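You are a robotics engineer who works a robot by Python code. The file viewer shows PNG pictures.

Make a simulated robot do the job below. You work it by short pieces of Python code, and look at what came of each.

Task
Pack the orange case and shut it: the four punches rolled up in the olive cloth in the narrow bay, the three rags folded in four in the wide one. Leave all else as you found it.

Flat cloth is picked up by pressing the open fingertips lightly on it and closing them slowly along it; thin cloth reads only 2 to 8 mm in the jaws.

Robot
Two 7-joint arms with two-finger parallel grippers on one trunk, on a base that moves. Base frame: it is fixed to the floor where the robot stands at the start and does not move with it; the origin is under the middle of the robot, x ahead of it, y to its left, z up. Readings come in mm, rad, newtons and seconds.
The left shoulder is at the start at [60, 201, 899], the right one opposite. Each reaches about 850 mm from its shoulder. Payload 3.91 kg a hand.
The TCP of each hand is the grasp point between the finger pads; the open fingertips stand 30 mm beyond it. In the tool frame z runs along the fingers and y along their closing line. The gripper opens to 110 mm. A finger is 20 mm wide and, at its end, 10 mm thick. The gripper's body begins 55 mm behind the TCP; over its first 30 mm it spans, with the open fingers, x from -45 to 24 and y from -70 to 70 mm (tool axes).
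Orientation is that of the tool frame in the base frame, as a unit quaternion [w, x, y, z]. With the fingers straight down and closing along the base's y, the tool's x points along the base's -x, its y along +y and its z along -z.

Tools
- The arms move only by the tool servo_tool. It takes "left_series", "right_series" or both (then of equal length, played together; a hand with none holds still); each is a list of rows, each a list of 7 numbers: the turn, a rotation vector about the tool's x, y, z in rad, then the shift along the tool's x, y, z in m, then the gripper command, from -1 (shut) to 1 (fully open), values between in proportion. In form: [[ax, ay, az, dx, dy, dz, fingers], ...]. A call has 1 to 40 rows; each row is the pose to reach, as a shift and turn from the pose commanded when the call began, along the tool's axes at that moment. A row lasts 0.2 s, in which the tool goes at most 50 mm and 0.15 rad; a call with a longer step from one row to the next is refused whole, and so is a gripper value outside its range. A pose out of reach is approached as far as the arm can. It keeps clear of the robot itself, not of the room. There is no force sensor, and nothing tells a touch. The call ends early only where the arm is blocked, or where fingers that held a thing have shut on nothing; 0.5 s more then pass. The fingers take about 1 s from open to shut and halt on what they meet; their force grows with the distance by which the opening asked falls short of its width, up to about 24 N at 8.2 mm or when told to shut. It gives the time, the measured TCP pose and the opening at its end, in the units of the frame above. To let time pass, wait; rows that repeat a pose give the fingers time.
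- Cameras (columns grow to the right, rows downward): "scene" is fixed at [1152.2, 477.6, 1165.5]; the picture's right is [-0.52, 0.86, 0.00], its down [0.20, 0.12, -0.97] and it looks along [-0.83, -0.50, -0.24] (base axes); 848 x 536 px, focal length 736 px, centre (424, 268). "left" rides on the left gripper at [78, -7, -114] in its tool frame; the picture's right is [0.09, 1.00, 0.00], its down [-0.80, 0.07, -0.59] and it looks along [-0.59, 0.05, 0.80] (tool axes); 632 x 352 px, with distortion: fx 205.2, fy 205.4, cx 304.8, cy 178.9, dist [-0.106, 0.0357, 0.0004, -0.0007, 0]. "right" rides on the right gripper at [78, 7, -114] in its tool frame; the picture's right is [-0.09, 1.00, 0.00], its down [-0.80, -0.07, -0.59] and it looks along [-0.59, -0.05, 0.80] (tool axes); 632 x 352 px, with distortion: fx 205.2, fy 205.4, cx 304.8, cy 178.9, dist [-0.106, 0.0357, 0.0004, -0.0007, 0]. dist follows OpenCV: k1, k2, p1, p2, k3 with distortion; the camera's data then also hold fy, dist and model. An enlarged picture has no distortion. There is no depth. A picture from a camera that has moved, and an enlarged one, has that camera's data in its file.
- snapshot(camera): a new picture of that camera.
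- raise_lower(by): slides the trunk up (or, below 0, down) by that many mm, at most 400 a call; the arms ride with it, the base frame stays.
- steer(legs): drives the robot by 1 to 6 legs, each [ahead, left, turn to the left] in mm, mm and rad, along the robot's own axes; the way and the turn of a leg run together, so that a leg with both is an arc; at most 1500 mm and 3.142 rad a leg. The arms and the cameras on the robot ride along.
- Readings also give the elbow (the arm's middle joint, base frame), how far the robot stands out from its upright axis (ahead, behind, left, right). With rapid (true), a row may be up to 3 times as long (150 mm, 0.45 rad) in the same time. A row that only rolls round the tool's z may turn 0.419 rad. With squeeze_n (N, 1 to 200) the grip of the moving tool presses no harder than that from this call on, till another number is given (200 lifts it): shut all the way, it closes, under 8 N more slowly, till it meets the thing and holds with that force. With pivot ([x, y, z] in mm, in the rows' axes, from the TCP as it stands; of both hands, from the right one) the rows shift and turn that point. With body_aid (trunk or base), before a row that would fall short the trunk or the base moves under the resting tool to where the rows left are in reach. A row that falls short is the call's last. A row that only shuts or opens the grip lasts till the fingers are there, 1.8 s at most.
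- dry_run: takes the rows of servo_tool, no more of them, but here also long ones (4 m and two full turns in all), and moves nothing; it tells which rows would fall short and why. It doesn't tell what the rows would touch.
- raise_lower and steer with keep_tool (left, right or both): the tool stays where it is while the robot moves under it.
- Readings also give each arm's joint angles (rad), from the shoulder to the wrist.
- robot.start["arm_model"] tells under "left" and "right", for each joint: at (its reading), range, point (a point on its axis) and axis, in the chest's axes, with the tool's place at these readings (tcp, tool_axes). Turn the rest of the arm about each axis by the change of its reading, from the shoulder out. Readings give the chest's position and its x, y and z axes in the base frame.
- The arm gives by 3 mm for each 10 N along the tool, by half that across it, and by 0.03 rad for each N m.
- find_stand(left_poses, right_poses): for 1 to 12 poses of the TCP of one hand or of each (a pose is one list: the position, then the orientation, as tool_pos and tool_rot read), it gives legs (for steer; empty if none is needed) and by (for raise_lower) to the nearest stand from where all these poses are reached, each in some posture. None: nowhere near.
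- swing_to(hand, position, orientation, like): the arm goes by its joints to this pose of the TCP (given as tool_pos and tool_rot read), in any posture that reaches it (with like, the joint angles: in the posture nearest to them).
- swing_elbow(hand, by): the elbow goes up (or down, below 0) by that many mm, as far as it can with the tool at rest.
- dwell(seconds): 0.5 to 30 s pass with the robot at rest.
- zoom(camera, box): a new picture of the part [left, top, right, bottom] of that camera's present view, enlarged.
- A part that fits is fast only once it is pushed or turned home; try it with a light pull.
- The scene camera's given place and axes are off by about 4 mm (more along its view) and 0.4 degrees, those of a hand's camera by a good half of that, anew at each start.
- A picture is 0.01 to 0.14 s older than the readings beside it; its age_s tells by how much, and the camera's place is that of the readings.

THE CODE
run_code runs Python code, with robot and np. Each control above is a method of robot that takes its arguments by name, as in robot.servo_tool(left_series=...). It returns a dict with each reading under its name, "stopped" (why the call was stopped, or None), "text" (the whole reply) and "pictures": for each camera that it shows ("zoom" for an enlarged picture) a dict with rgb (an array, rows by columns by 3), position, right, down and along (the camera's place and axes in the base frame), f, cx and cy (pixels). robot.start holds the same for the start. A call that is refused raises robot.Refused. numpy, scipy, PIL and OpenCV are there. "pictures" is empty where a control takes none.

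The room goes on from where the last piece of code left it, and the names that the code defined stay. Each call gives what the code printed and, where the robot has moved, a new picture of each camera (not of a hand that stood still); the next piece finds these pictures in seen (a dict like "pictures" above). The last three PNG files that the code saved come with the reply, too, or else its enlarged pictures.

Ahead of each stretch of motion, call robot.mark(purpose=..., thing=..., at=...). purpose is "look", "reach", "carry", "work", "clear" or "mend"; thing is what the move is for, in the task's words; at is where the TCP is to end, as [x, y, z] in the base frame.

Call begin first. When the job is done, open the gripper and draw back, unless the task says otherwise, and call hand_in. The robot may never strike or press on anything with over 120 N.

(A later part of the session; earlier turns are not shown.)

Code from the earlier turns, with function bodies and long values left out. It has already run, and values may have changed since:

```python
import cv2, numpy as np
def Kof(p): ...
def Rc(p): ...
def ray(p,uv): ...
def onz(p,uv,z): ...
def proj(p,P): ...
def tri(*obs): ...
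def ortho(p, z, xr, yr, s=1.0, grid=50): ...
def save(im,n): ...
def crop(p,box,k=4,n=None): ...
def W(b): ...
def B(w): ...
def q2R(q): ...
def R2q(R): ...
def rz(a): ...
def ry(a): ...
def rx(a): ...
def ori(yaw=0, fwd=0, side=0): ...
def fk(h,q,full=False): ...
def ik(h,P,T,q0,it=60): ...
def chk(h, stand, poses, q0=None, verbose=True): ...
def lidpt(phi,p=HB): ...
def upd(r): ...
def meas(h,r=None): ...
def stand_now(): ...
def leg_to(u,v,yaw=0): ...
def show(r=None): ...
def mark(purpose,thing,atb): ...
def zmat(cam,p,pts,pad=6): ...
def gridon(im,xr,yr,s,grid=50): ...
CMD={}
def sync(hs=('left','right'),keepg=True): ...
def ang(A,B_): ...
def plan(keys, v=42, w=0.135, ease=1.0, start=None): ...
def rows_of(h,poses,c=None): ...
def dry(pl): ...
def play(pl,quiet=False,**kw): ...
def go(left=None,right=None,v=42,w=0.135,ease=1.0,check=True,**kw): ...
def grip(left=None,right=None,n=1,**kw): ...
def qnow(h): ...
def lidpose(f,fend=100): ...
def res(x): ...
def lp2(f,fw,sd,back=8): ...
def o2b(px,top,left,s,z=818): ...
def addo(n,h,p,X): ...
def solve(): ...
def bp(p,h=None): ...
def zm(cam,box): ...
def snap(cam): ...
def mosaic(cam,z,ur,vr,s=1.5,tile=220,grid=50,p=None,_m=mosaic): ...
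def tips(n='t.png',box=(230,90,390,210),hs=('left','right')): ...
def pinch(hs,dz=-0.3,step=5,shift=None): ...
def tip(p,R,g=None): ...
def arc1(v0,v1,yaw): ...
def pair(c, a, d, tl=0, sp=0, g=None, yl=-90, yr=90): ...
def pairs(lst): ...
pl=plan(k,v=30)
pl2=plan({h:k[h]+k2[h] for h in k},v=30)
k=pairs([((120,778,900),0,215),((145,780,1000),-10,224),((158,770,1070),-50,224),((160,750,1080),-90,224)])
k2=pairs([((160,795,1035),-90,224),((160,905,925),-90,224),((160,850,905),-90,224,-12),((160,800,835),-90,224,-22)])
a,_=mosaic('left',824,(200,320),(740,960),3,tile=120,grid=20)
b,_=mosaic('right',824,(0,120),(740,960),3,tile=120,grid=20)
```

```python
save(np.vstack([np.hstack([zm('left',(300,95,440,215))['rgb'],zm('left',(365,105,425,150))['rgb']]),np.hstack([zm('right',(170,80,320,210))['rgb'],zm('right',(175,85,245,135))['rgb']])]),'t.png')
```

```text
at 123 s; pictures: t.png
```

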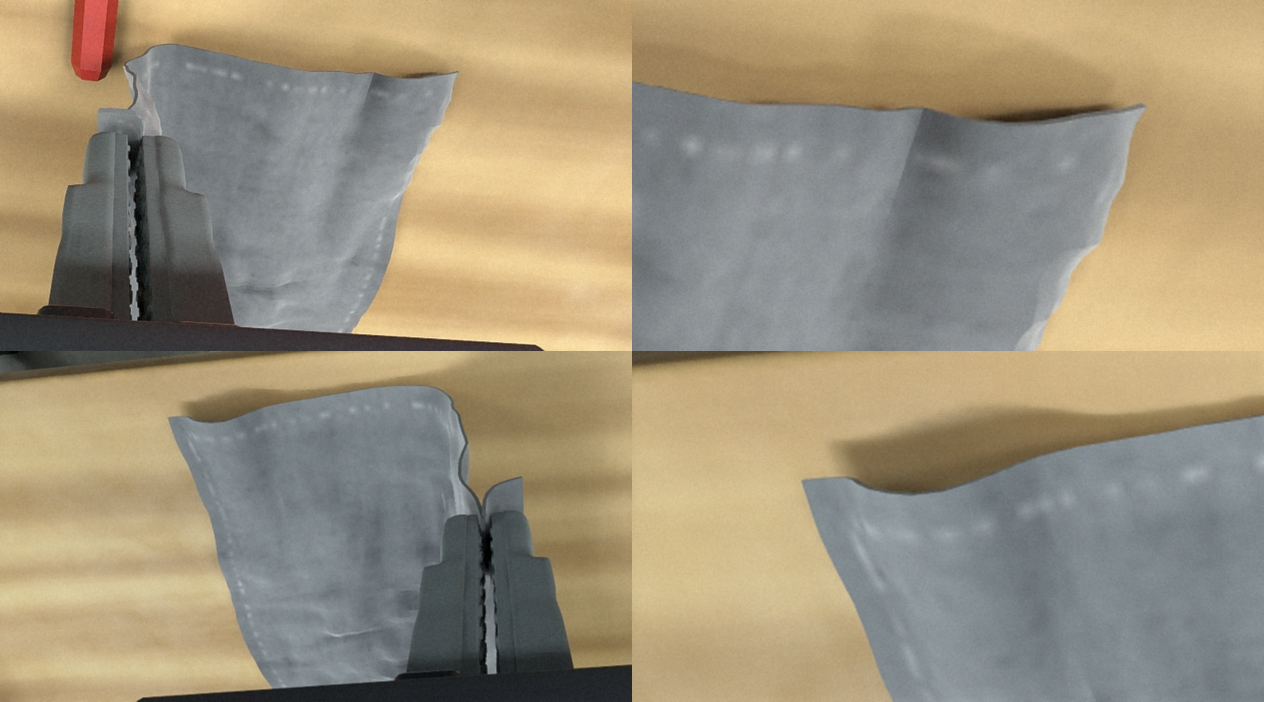

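```python
def side_arc(ul,ur,vl,vr,zend=833,tl=-22):
    out={'left':[],'right':[]}
    for dv,z,f in ((70,912,.3),(30,880,.7),(8,848,1),(0,zend,1)):
        out['left'].append(tip((ul,vl+dv,z),rz(-90)@ori(-90,tl*f))); out['right'].append(tip((ur,vr+dv,z),rz(-90)@ori(90,tl*f)))
    return out
mark('work','grey rag',(156,790,862))
go(**side_arc(268,44,790,802),v=[22,22,18,10])
tips('t0.png',box=(220,70,400,200))
def rel(h,d,g=None,R=None):
    P,R0,_=CMD[h]; return (P+np.array(d,float),R0 if R is None else R,g)
go(left=[rel('left',(0,-1,5),26)],right=[rel('right',(0,-1,5),26)],v=3,ease=0.3,check=False)
mark('clear','grey rag',(156,770,930))
go(left=[rel('left',(0,-22,6),30),rel('left',(0,-20,70),30,rz(-90)@ori(-90,-10))],right=[rel('right',(0,-22,6),30),rel('right',(0,-25,70),30,rz(-90)@ori(90,-10))],v=[10,25])
a,_=mosaic('left',824,(150,320),(730,930),3,tile=120,grid=20)
b,_=mosaic('right',824,(0,170),(730,930),3,tile=120,grid=20)
save(np.vstack([a,b]),'m.png')
```

```text
t 125.8 left rows 11 at [267.3 778.  861. ] err [-0.7 -0.7  0.2] rot 0.007 w 2.2
t 125.8 right rows 11 at [ 45.  790.9 862.2] err [1.  0.1 1.4] rot 0.006 w 2.8
t 126.6 left rows 3 at [268.  777.4 866. ] err [-0.  -0.3  0.2] rot 0.005 w 26.2
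t 126.6 right rows 3 at [ 43.7 790.2 866.1] err [-0.3  0.4  0.3] rot 0.005 w 25.9
t 128.7 left rows 7 at [267.  757.4 936. ] err [-1.  -0.3  0.2] rot 0.001 w 30.1
t 128.7 right rows 7 at [ 44.  765.4 936.7] err [0.  0.6 0.9] rot 0.004 w 29.9
at 129 s; pictures: scene, right, left, t0.png, m.png
```

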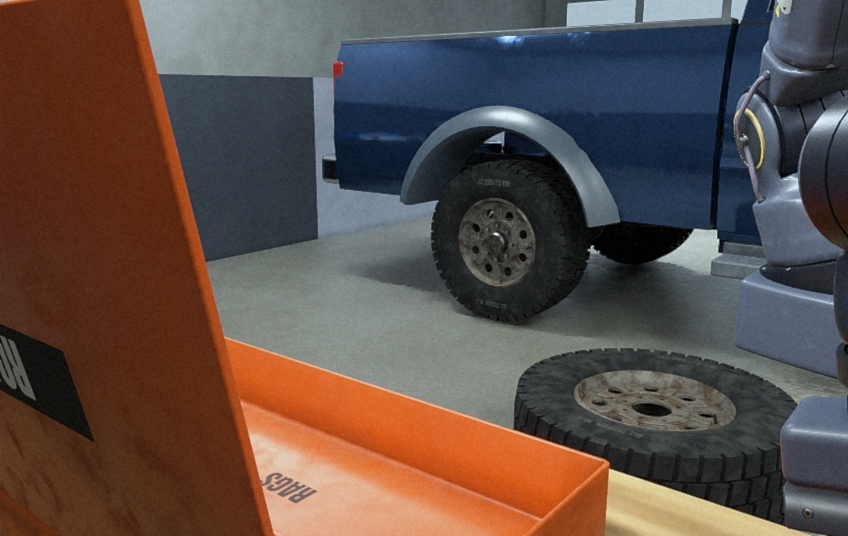

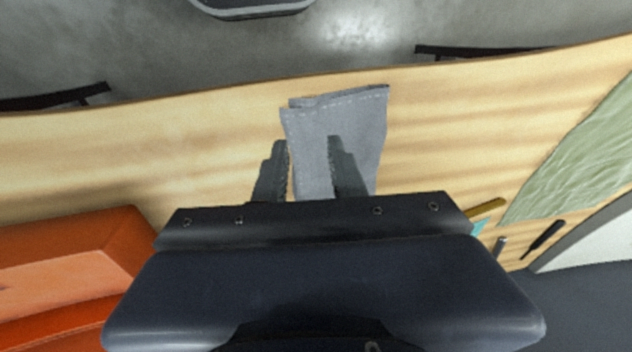

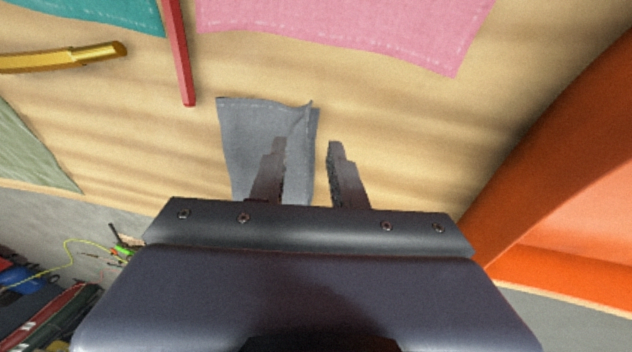

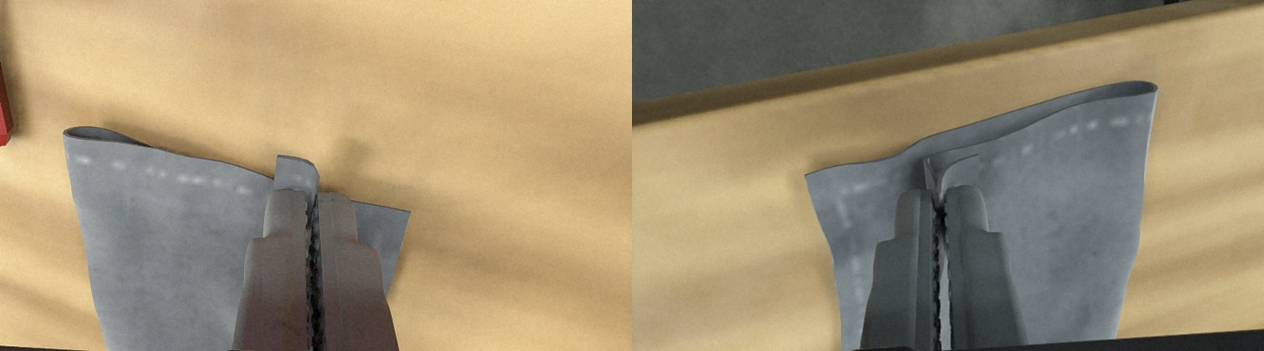

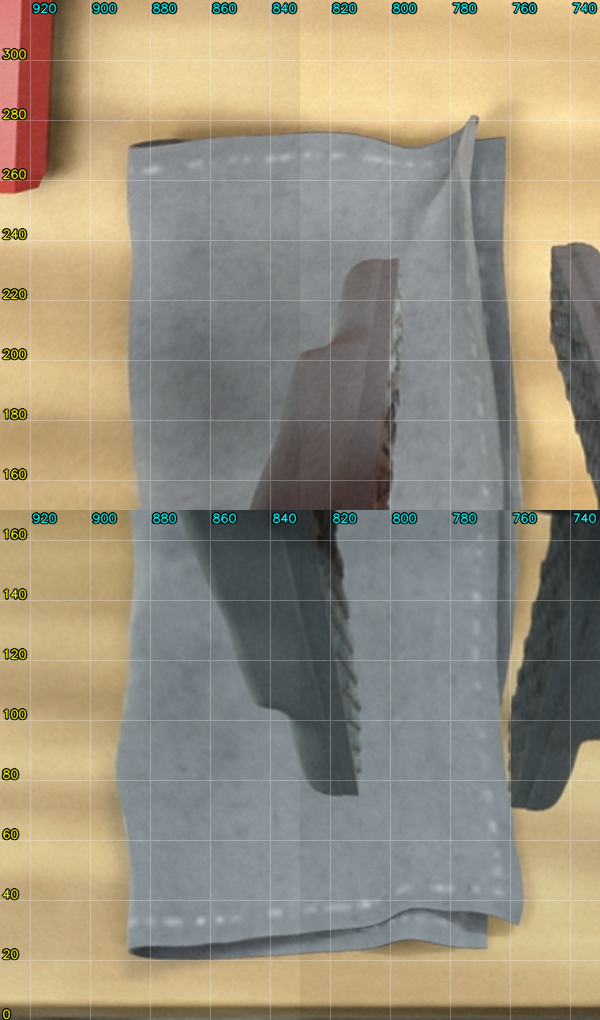

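```python
ZTAB={'left':820.2,'right':821.0}
def scoop_pose(h,uin,v,gap,th,sp,pre=1.5,yaw=0,dz=0):
    # inner pad edge at (uin,v); outer finger on the bench
    s=-sp if h=='left' else sp
    Z=rz(yaw); R=Z@ori(-90 if h=='left' else 90,th,s)
    p=np.array([uin,v,0.])-Z@[gap/2*np.cos(np.radians(th)),0,0]
    p[2]=ZTAB[h]+(gap/2+7)*np.sin(np.radians(th))+10*np.sin(np.radians(sp))-pre+dz
    return tip(p,R,gap)
for sp in (0,2,3,5,8):
    kl=[((150,850,950),rz(-45)@ori(-90),34),scoop_pose('left',56,881,37,6,sp,dz=45),scoop_pose('left',56,881,37,6,sp),scoop_pose('left',56,881,8,12,sp)]
    kr=[((35,735,940),ori(45),34),scoop_pose('right',56,776,37,6,sp,dz=45),scoop_pose('right',56,776,37,6,sp),scoop_pose('right',56,776,8,12,sp)]
    print(sp,dry(plan({'left':kl,'right':kr},v=30)))
```

```text
0 every row is in reach
2 every row is in reach
3 every row is in reach
5 every row is in reach
8 every row is in reach
at 129 s; pictures: scene
```

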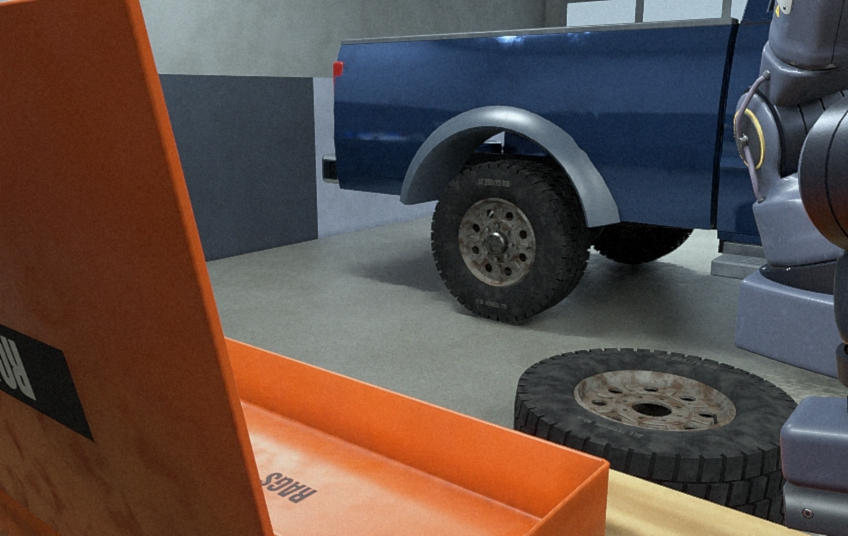

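```python
sp=3
kl=[((160,865,950),rz(-45)@ori(-90),34),scoop_pose('left',56,886,37,6,sp,dz=55),scoop_pose('left',56,880,37,6,sp,dz=10)]
kr=[((35,735,940),ori(45),34),scoop_pose('right',57,768,39,6,sp,dz=55),scoop_pose('right',57,777,39,6,sp,dz=10)]
mark('reach','grey rag',(37,828,851))
go(left=kl,right=kr,v=[32,32,18]); show()
go(left=[scoop_pose('left',56,880,37,6,sp)],right=[scoop_pose('right',57,777,39,6,sp)],v=4,ease=0.5,check=False)
tips()
```

```text
t 133.1 left rows 17 at [ 34.6 881.  862.4] err [ 0.1 -0.6  0.7] rot 0.004 w 36.1
t 133.1 right rows 17 at [ 34.9 776.1 862.9] err [0.4 0.7 0.3] rot 0.001 w 39.8
t 133.1 stopped None stand [-349.6  764.8 1133.8   -0.1]
  left [ 34.6 881.  862.4] z [0.11, -0.06, -0.99] y [0.99, 0.01, 0.11] w 36.1 q [-0.466, 0.906, -0.361, 2.128, -0.274, 0.108, -1.07]
  right [ 34.9 776.1 862.9] z [0.1, 0.05, -0.99] y [-0.99, 0.01, -0.1] w 39.8 q [-0.639, 1.035, -0.157, 1.934, -0.632, 0.298, -0.419]
t 134.3 left rows 4 at [ 34.6 880.1 855.6] err [ 0.1 -1.5  3.9] rot 0.012 w 36.2
t 134.3 right rows 4 at [ 34.2 776.4 853.9] err [-0.3  1.   1.3] rot 0.004 w 40.0
at 134 s; pictures: scene, right, left, t.png
```

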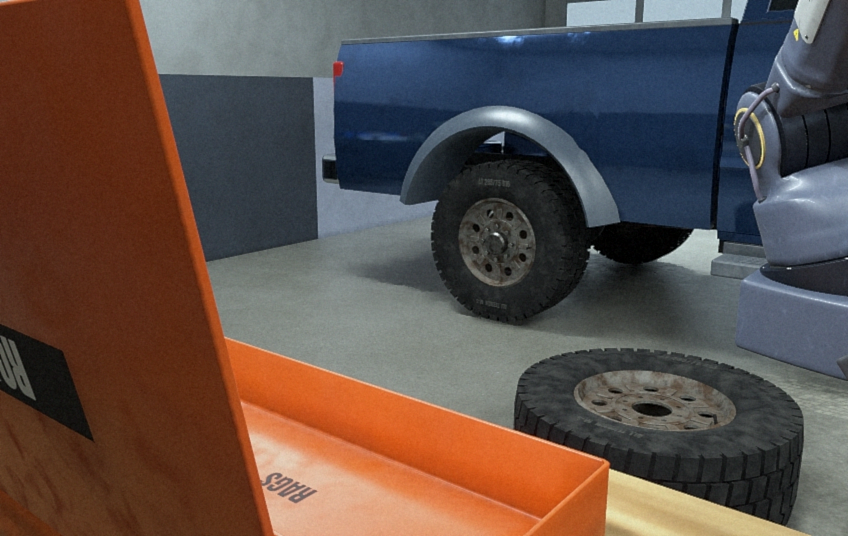

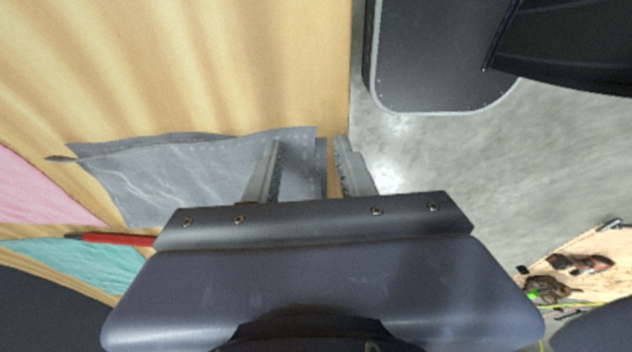

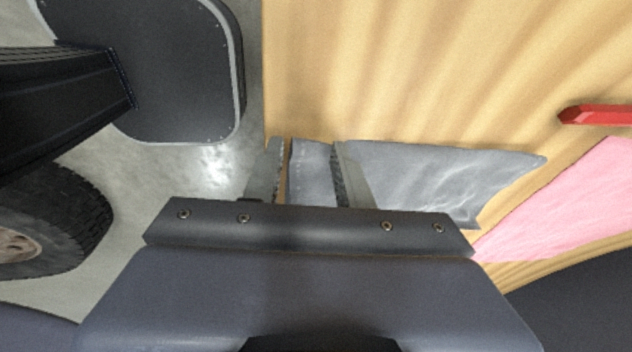

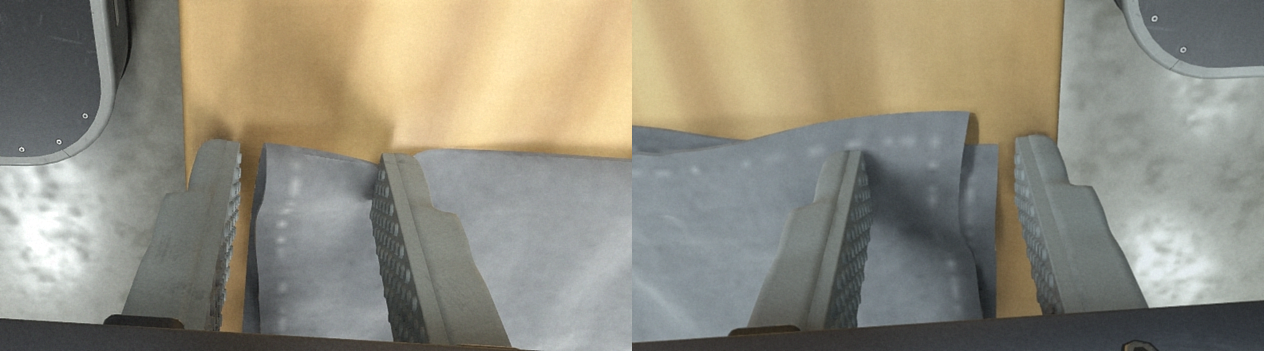

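```python
def scoop(spec,sp=3,n=8,pre=1.8,gend=7):
    # spec: hand -> (uin,v,gap0,th0,th1,yaw)
    pl={}
    for h,(uin,v,g0,t0,t1,yaw) in spec.items():
        gs=np.linspace(g0,gend,n+1); rows=[]
        for i in range(n+2):
            j=max(0,i-1); P,R,_=scoop_pose(h,uin,v,gs[j],t0+(t1-t0)*j/n,sp,pre,yaw)
            gi=gs[i] if i<=n and gs[min(i,n)]>12 else 0.
            rows.append((P,R,gi))
        pl[h]=rows
    return play(pl)
mark('work','grey rag',(50,828,851))
scoop({'left':(56,880,36,10,16,0),'right':(57,777,40,8,14,0)})
tips()
```

```text
t 137.1 left rows 10 at [ 44.1 880.1 853.1] err [-0.2 -1.4  2.5] rot 0.003 w 2.3
t 137.1 right rows 10 at [ 46.1 776.6 855. ] err [-0.2  1.1  3.7] rot 0.009 w 2.9
at 137 s; pictures: scene, right, left, t.png
```

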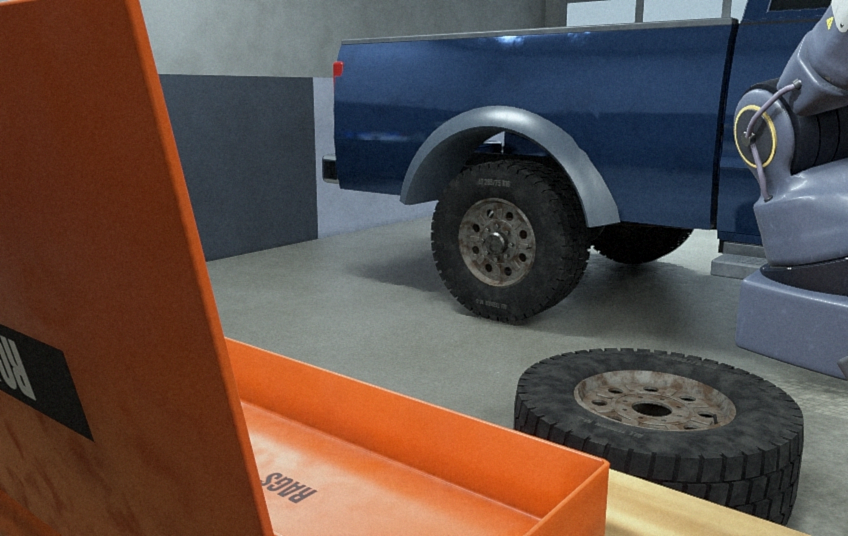

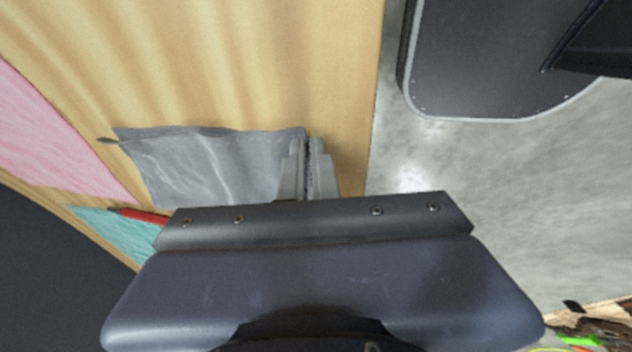

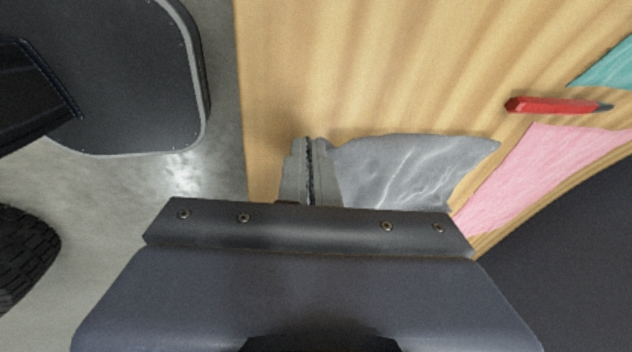

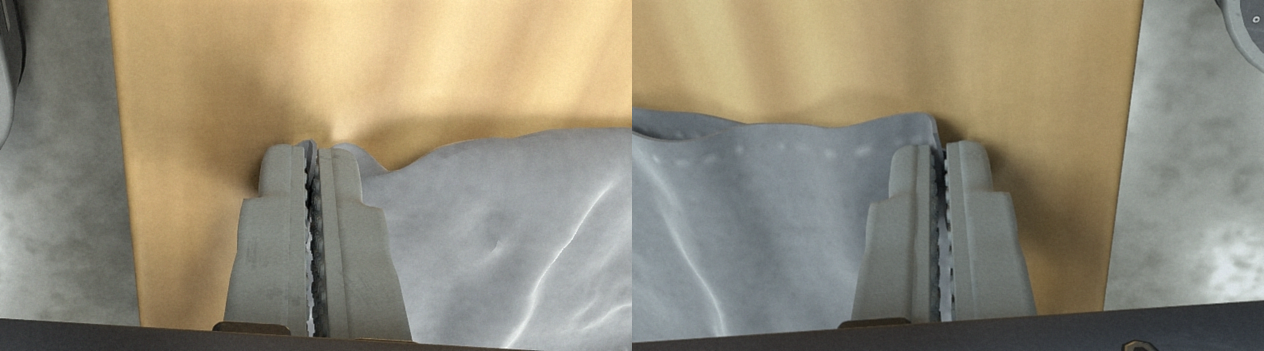

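```python
tips('t0.png',box=(270,112,350,172))
go(left=[rel('left',(6,0,32))],right=[rel('right',(6,0,32))],v=12)
tips(box=(250,90,370,180))
```

```text
t 138.5 left rows 5 at [ 50.  880.7 883.9] err [-0.4 -0.8  1.3] rot 0.003 w 2.2
t 138.5 right rows 5 at [ 52.6 776.1 883.7] err [0.3 0.6 0.4] rot 0.005 w 1.8
at 139 s; pictures: scene, right, left, t0.png, t.png
```

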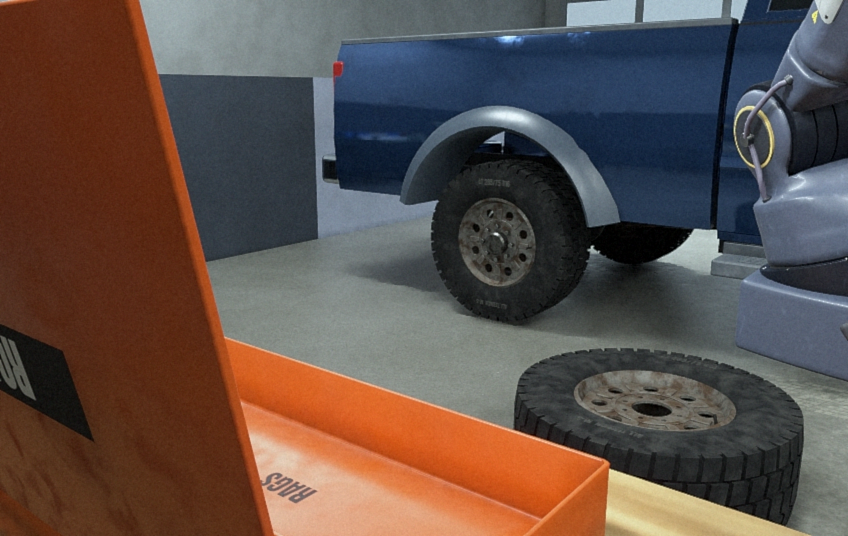

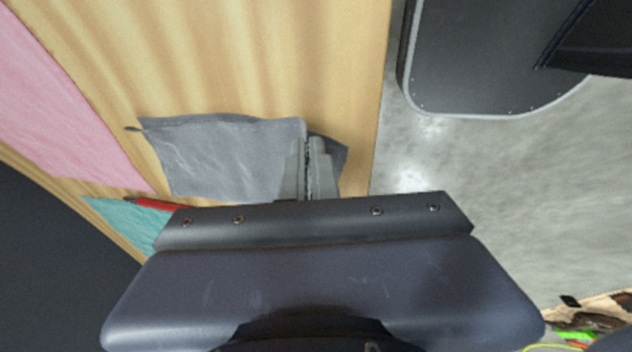

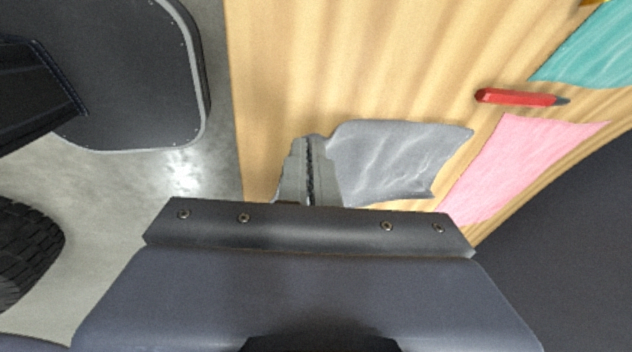

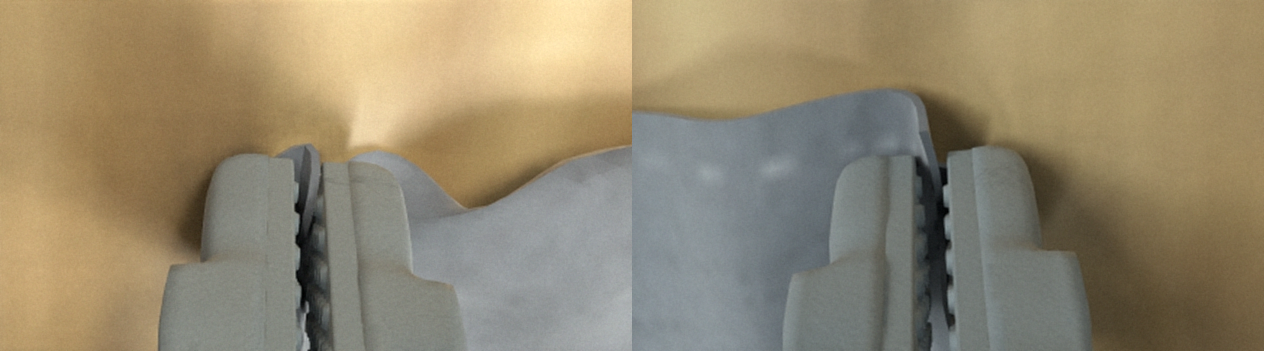

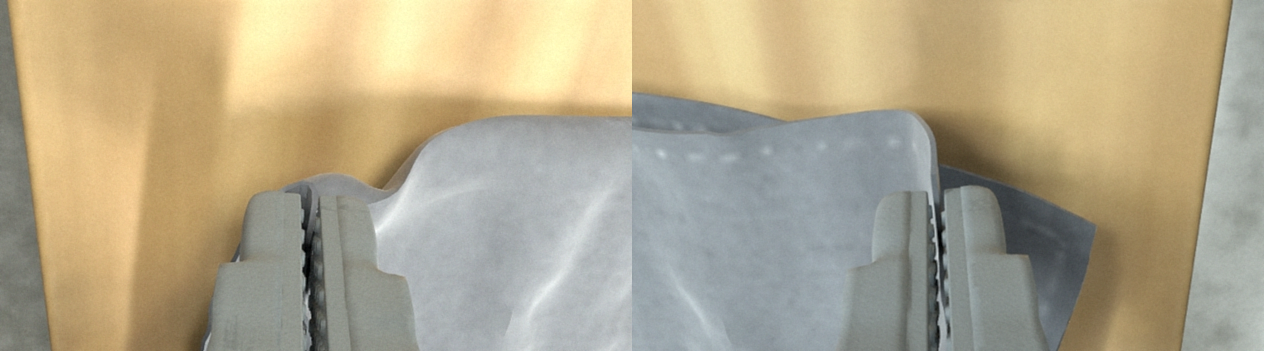

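```python
a,_=mosaic('left',823,(0,320),(810,930),3,tile=110,grid=20)
b,_=mosaic('right',823,(0,320),(720,840),3,tile=110,grid=20)
save(np.hstack([a,b]),'m.png')
```

```text
at 139 s; pictures: m.png
```

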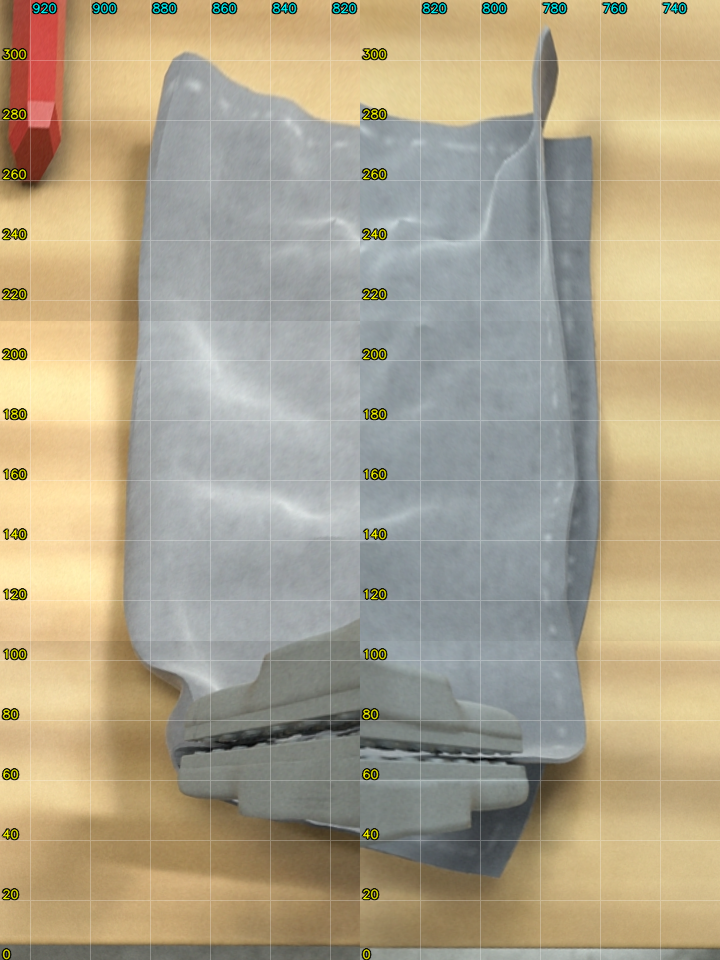

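```python
mark('mend','grey rag',(30,840,860))
go(left=[tip((50,886,840),ori(-90,20,-4)),tip((42,890,830),ori(-90,22,-4))],right=[tip((51,786,841),ori(90,20,4)),tip((44,792,831),ori(90,22,4))],v=8)
a,_=mosaic('left',823,(0,320),(810,930),3,tile=110,grid=20)
b,_=mosaic('right',823,(0,320),(720,840),3,tile=110,grid=20)
save(np.hstack([a,b]),'m.png'); tips(box=(250,90,370,180))
```

```text
t 140.2 left rows 7 at [ 30.8 891.8 858.8] err [ 0.  -0.2  1.1] rot 0.004 w 2.2
t 140.2 right rows 7 at [ 33.  791.  859.3] err [0.3 0.9 0.6] rot 0.003 w 1.8
at 140 s; pictures: scene, right, left, m.png, t.png
```

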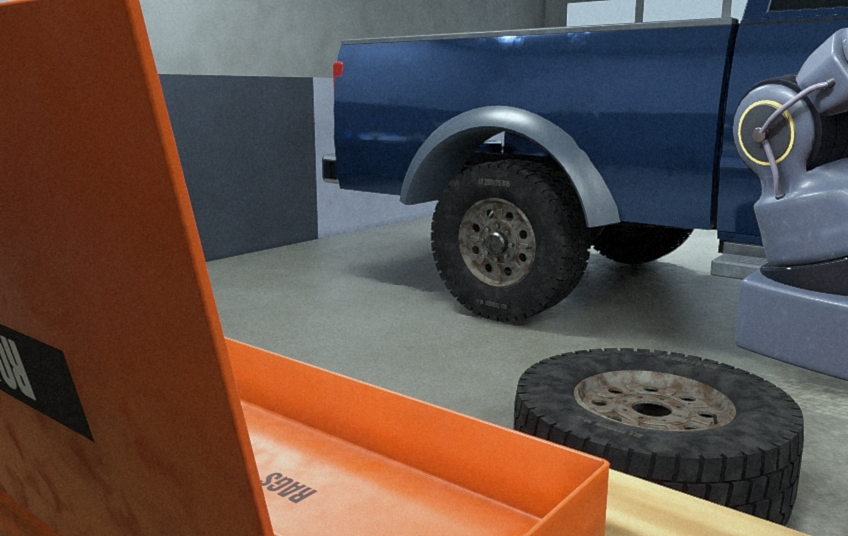

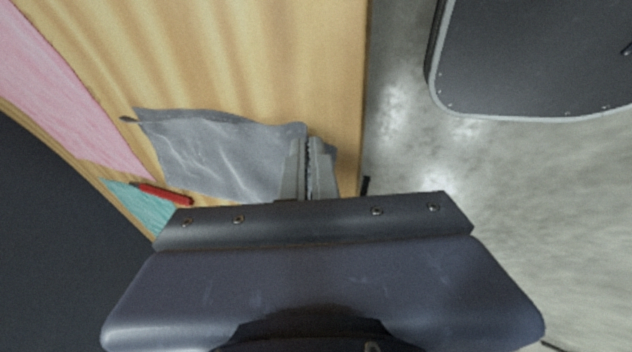

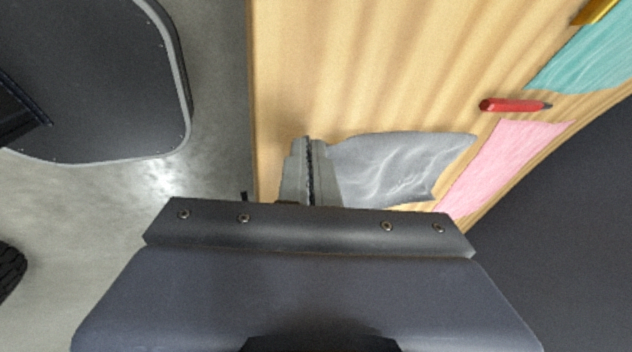

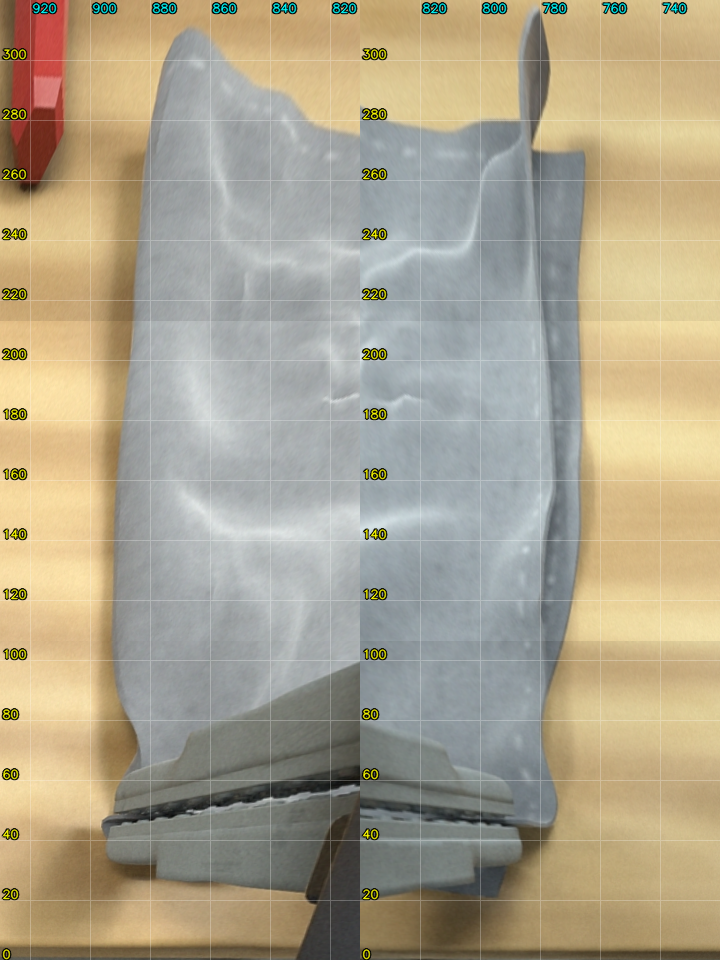

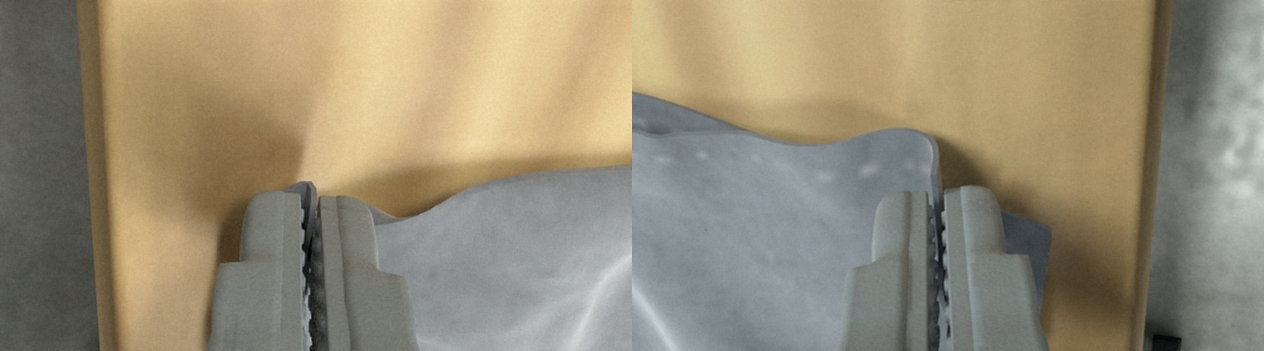

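```python
go(left=[rel('left',(2,31,1))],right=[rel('right',(1,30,1))],v=8)
a,_=mosaic('left',823,(0,320),(830,950),3,tile=110,grid=20)
b,_=mosaic('right',823,(0,320),(740,860),3,tile=110,grid=20)
save(np.hstack([a,b]),'m.png'); tips(box=(250,90,370,180))
```

```text
t 142.7 left rows 6 at [ 32.7 922.6 859.9] err [-0.  -0.4  1.2] rot 0.005 w 2.2
t 142.7 right rows 6 at [ 33.9 820.1 860.6] err [0.1 0.1 0.9] rot 0.003 w 1.8
at 143 s; pictures: scene, right, left, m.png, t.png
```

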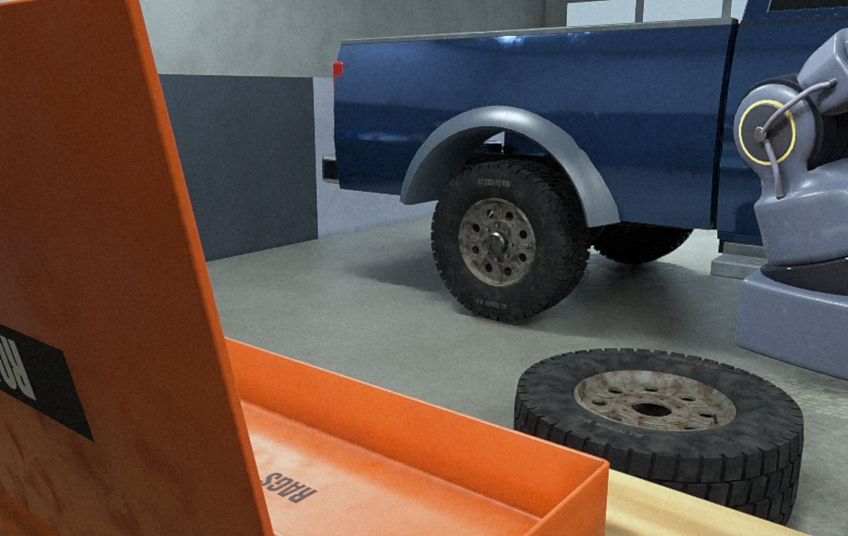

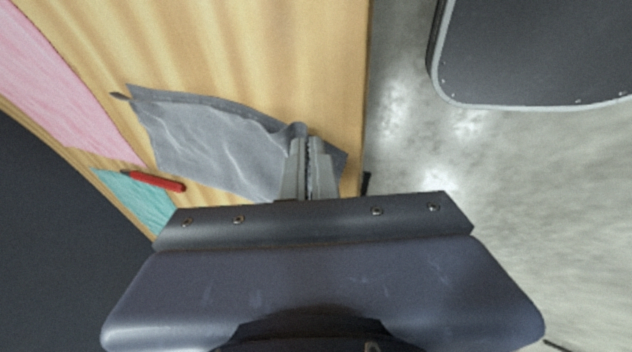

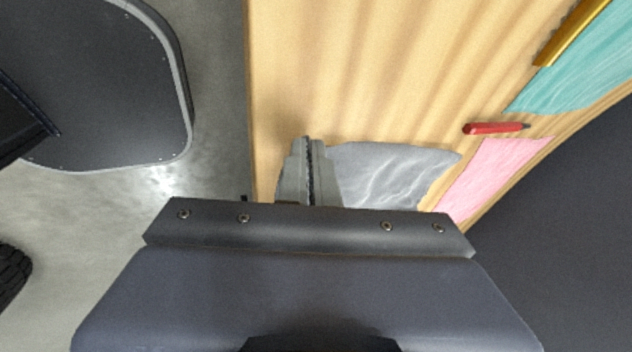

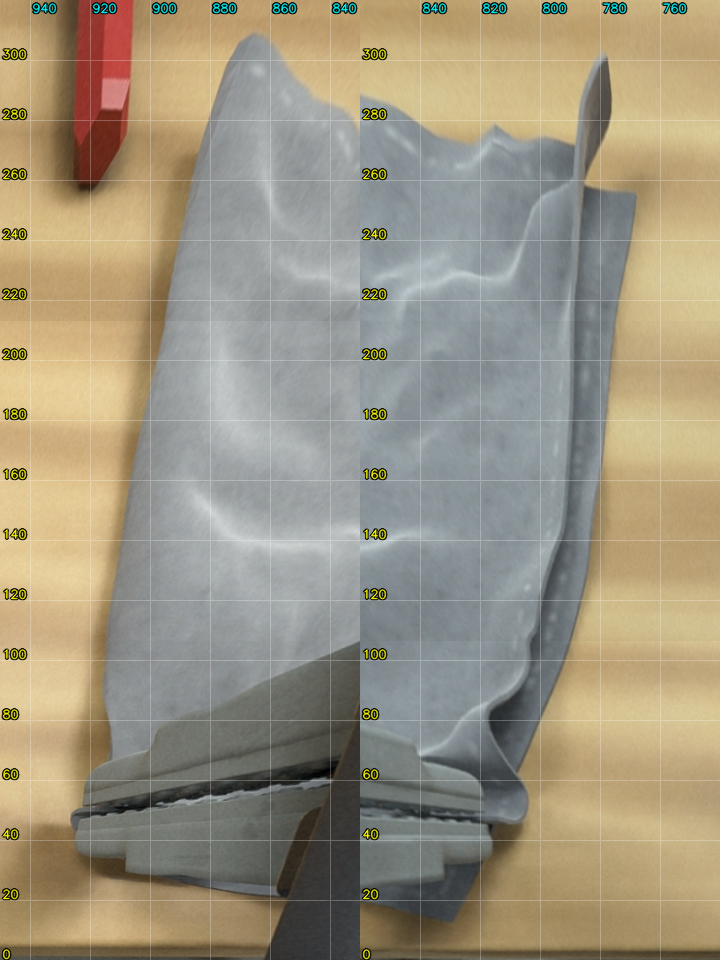

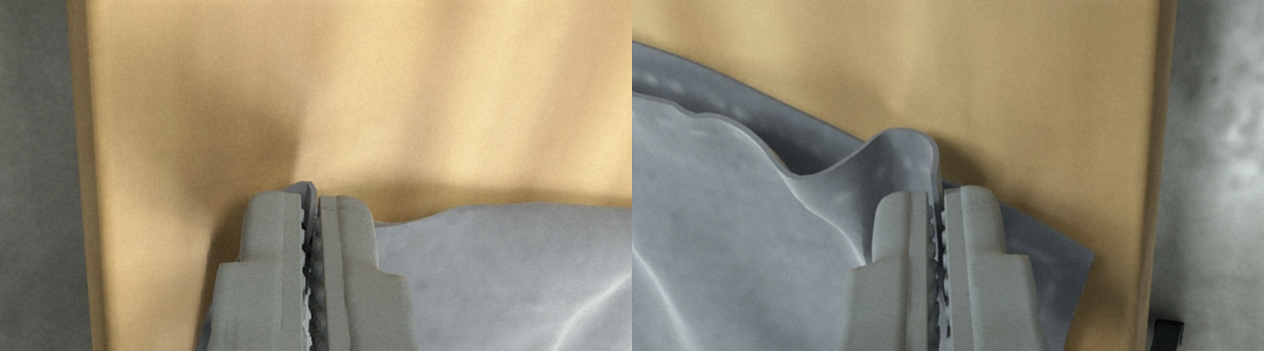

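```python
go(left=[rel('left',(0,0,4),24)],right=[rel('right',(0,0,4),24)],v=3,ease=0.3,check=False)
go(left=[rel('left',(-14,0,6),28),((45,935,935),ori(-90,5,-4),34)],right=[rel('right',(-14,0,6),28),((45,800,935),ori(90,5,6),34)],v=[10,25])
a,_=mosaic('left',823,(0,320),(830,950),3,tile=110,grid=20)
b,_=mosaic('right',823,(0,320),(740,860),3,tile=110,grid=20)
save(np.hstack([a,b]),'m.png'); tips(box=(250,70,400,180))
```

```text
t 143.7 left rows 2 at [ 32.7 922.8 863.2] err [-0.1 -0.2  0.5] rot 0.005 w 24.2
t 143.7 right rows 2 at [ 34.1 819.8 863.9] err [ 0.4 -0.2  0.2] rot 0.005 w 23.8
t 145.7 left rows 7 at [ 44.6 935.  935.7] err [-0.4 -0.   0.7] rot 0.002 w 34.2
t 145.7 right rows 7 at [ 45.6 800.2 935.4] err [0.6 0.2 0.4] rot 0.006 w 32.8
at 146 s; pictures: scene, right, left, m.png, t.png
```

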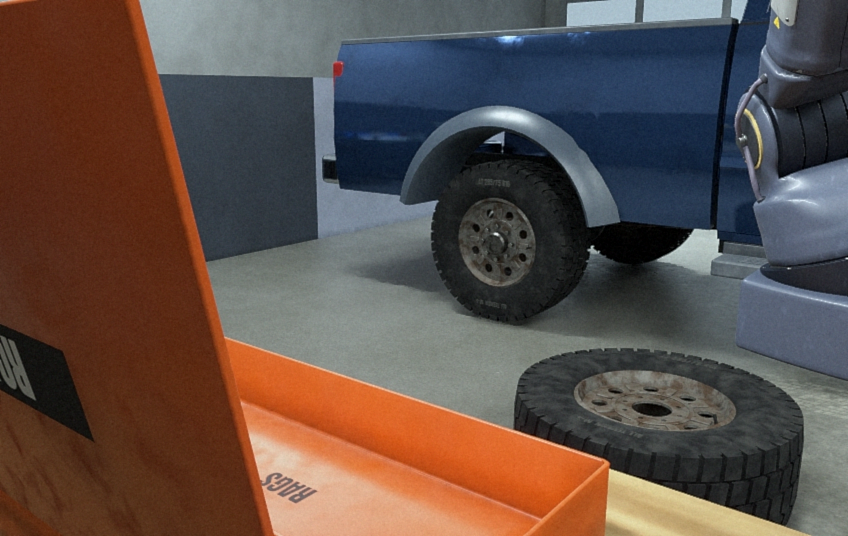

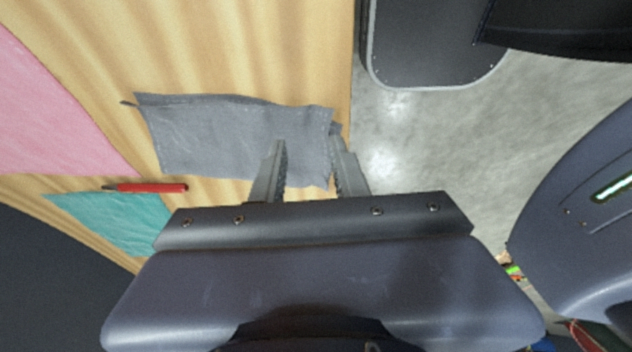

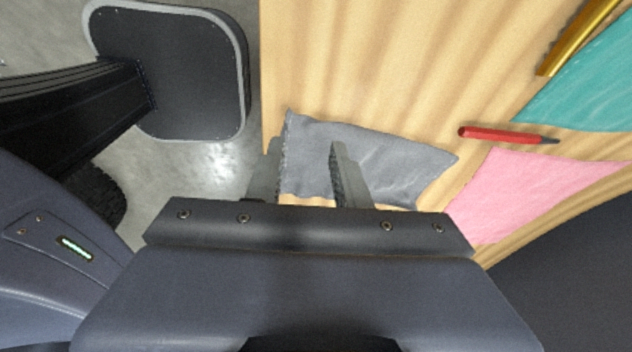

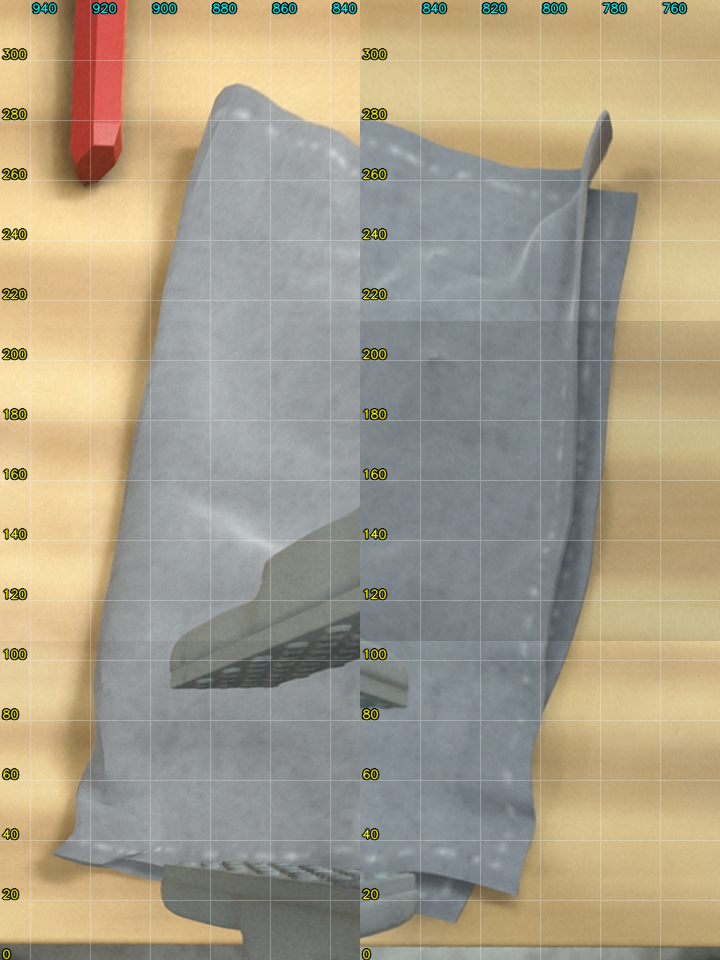

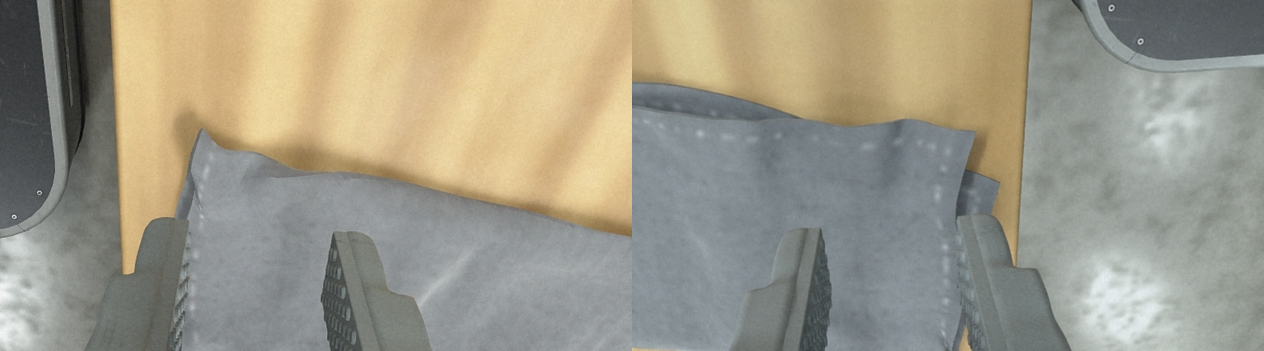

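```python
Zy=rz(-12); RLe=Zy@ori(-90,0,-9); RRe=Zy@ori(90,0,9)
mark('reach','grey rag',(246,830,852))
go(left=[tip((200,900,895),RLe,32),tip((257.7,874,862),RLe,32)],right=[tip((175,790,895),RRe,32),tip((235.6,787.7,862),RRe,32)],v=30)
a,_=mosaic('left',826,(170,320),(830,920),4,tile=110,grid=10)
b,_=mosaic('right',824,(170,320),(750,840),4,tile=110,grid=10)
save(np.hstack([a,b]),'m.png'); tips(box=(240,90,380,190))
```

```text
t 148.2 left rows 10 at [258.  878.3 892. ] err [-0.7 -0.3  0.4] rot 0.003 w 31.2
t 148.2 right rows 10 at [234.3 782.7 891.1] err [-0.3 -0.4 -0.5] rot 0.005 w 32.8
at 148 s; pictures: scene, right, left, m.png, t.png
```

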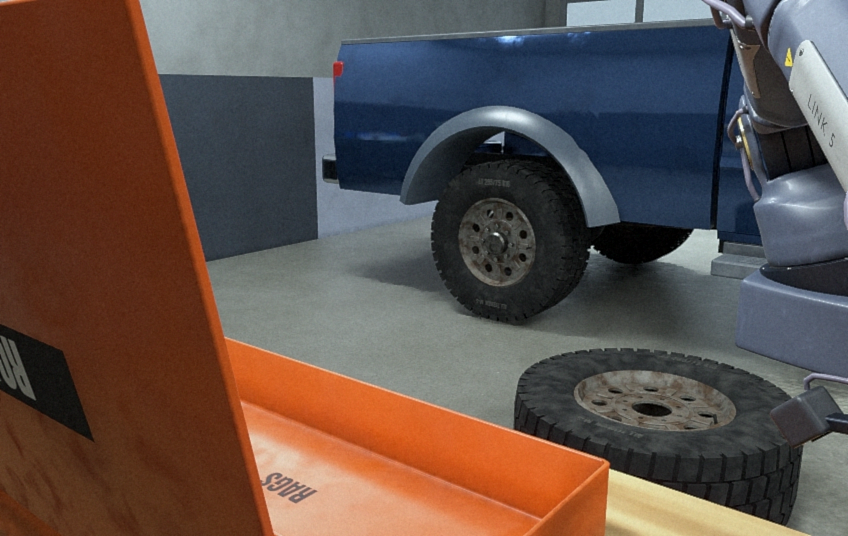

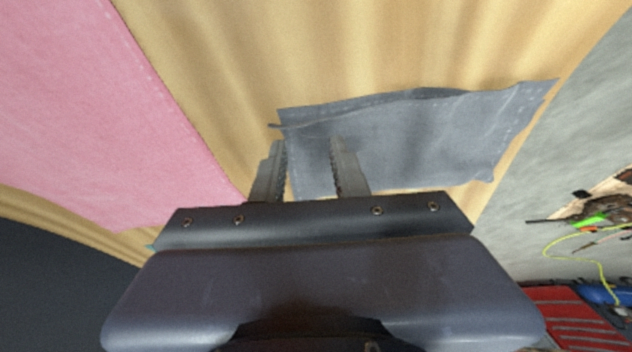

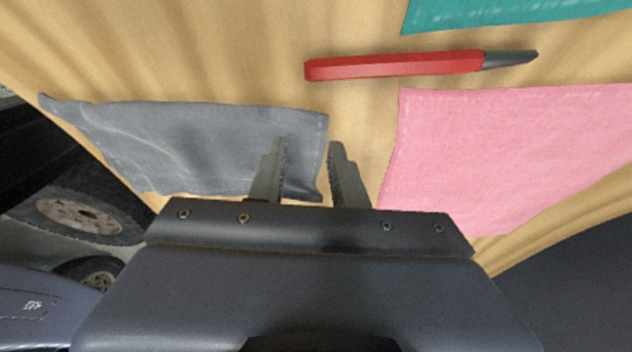

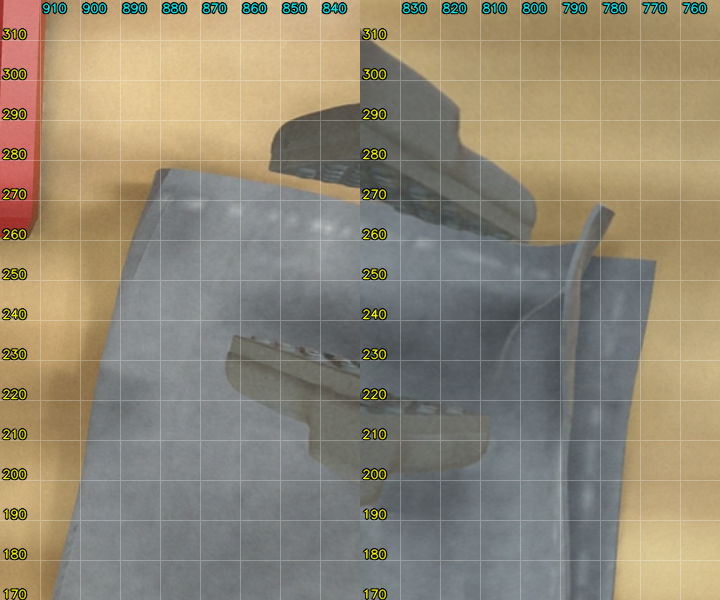

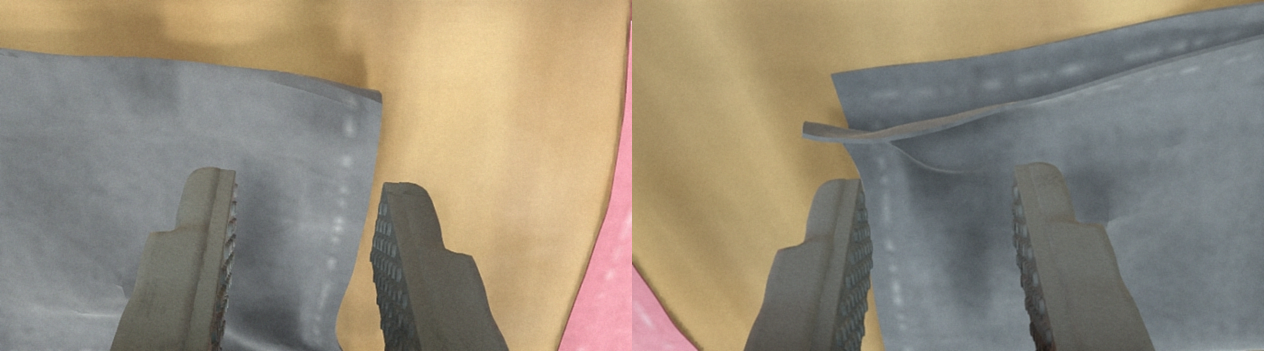

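```python
go(left=[tip((252.5,877,836),RLe,32),tip((252.5,877,823),RLe,32)],right=[tip((234,788,834),RRe,32),tip((234,788,821.3),RRe,32)],v=[14,5])
tips('t0.png',box=(260,105,360,175))
mark('work','grey rag',(246,830,852))
pinch(('left','right'),step=10,dz=0); tips(box=(260,105,360,175))
```

```text
t 150.1 left rows 7 at [253.3 881.4 853.4] err [-0.1 -0.2  0.8] rot 0.003 w 31.2
t 150.1 right rows 7 at [233.6 783.8 854.4] err [0.6 0.3 3.5] rot 0.006 w 31.7
t 156.7 left rows 3 at [253.3 881.2 853.3] err [-0.2 -0.4  0.7] rot 0.003 w 0.5
t 156.7 right rows 3 at [234.3 783.9 854.5] err [1.3 0.5 3.6] rot 0.009 w 6.2
at 157 s; pictures: scene, right, left, t0.png, t.png
```

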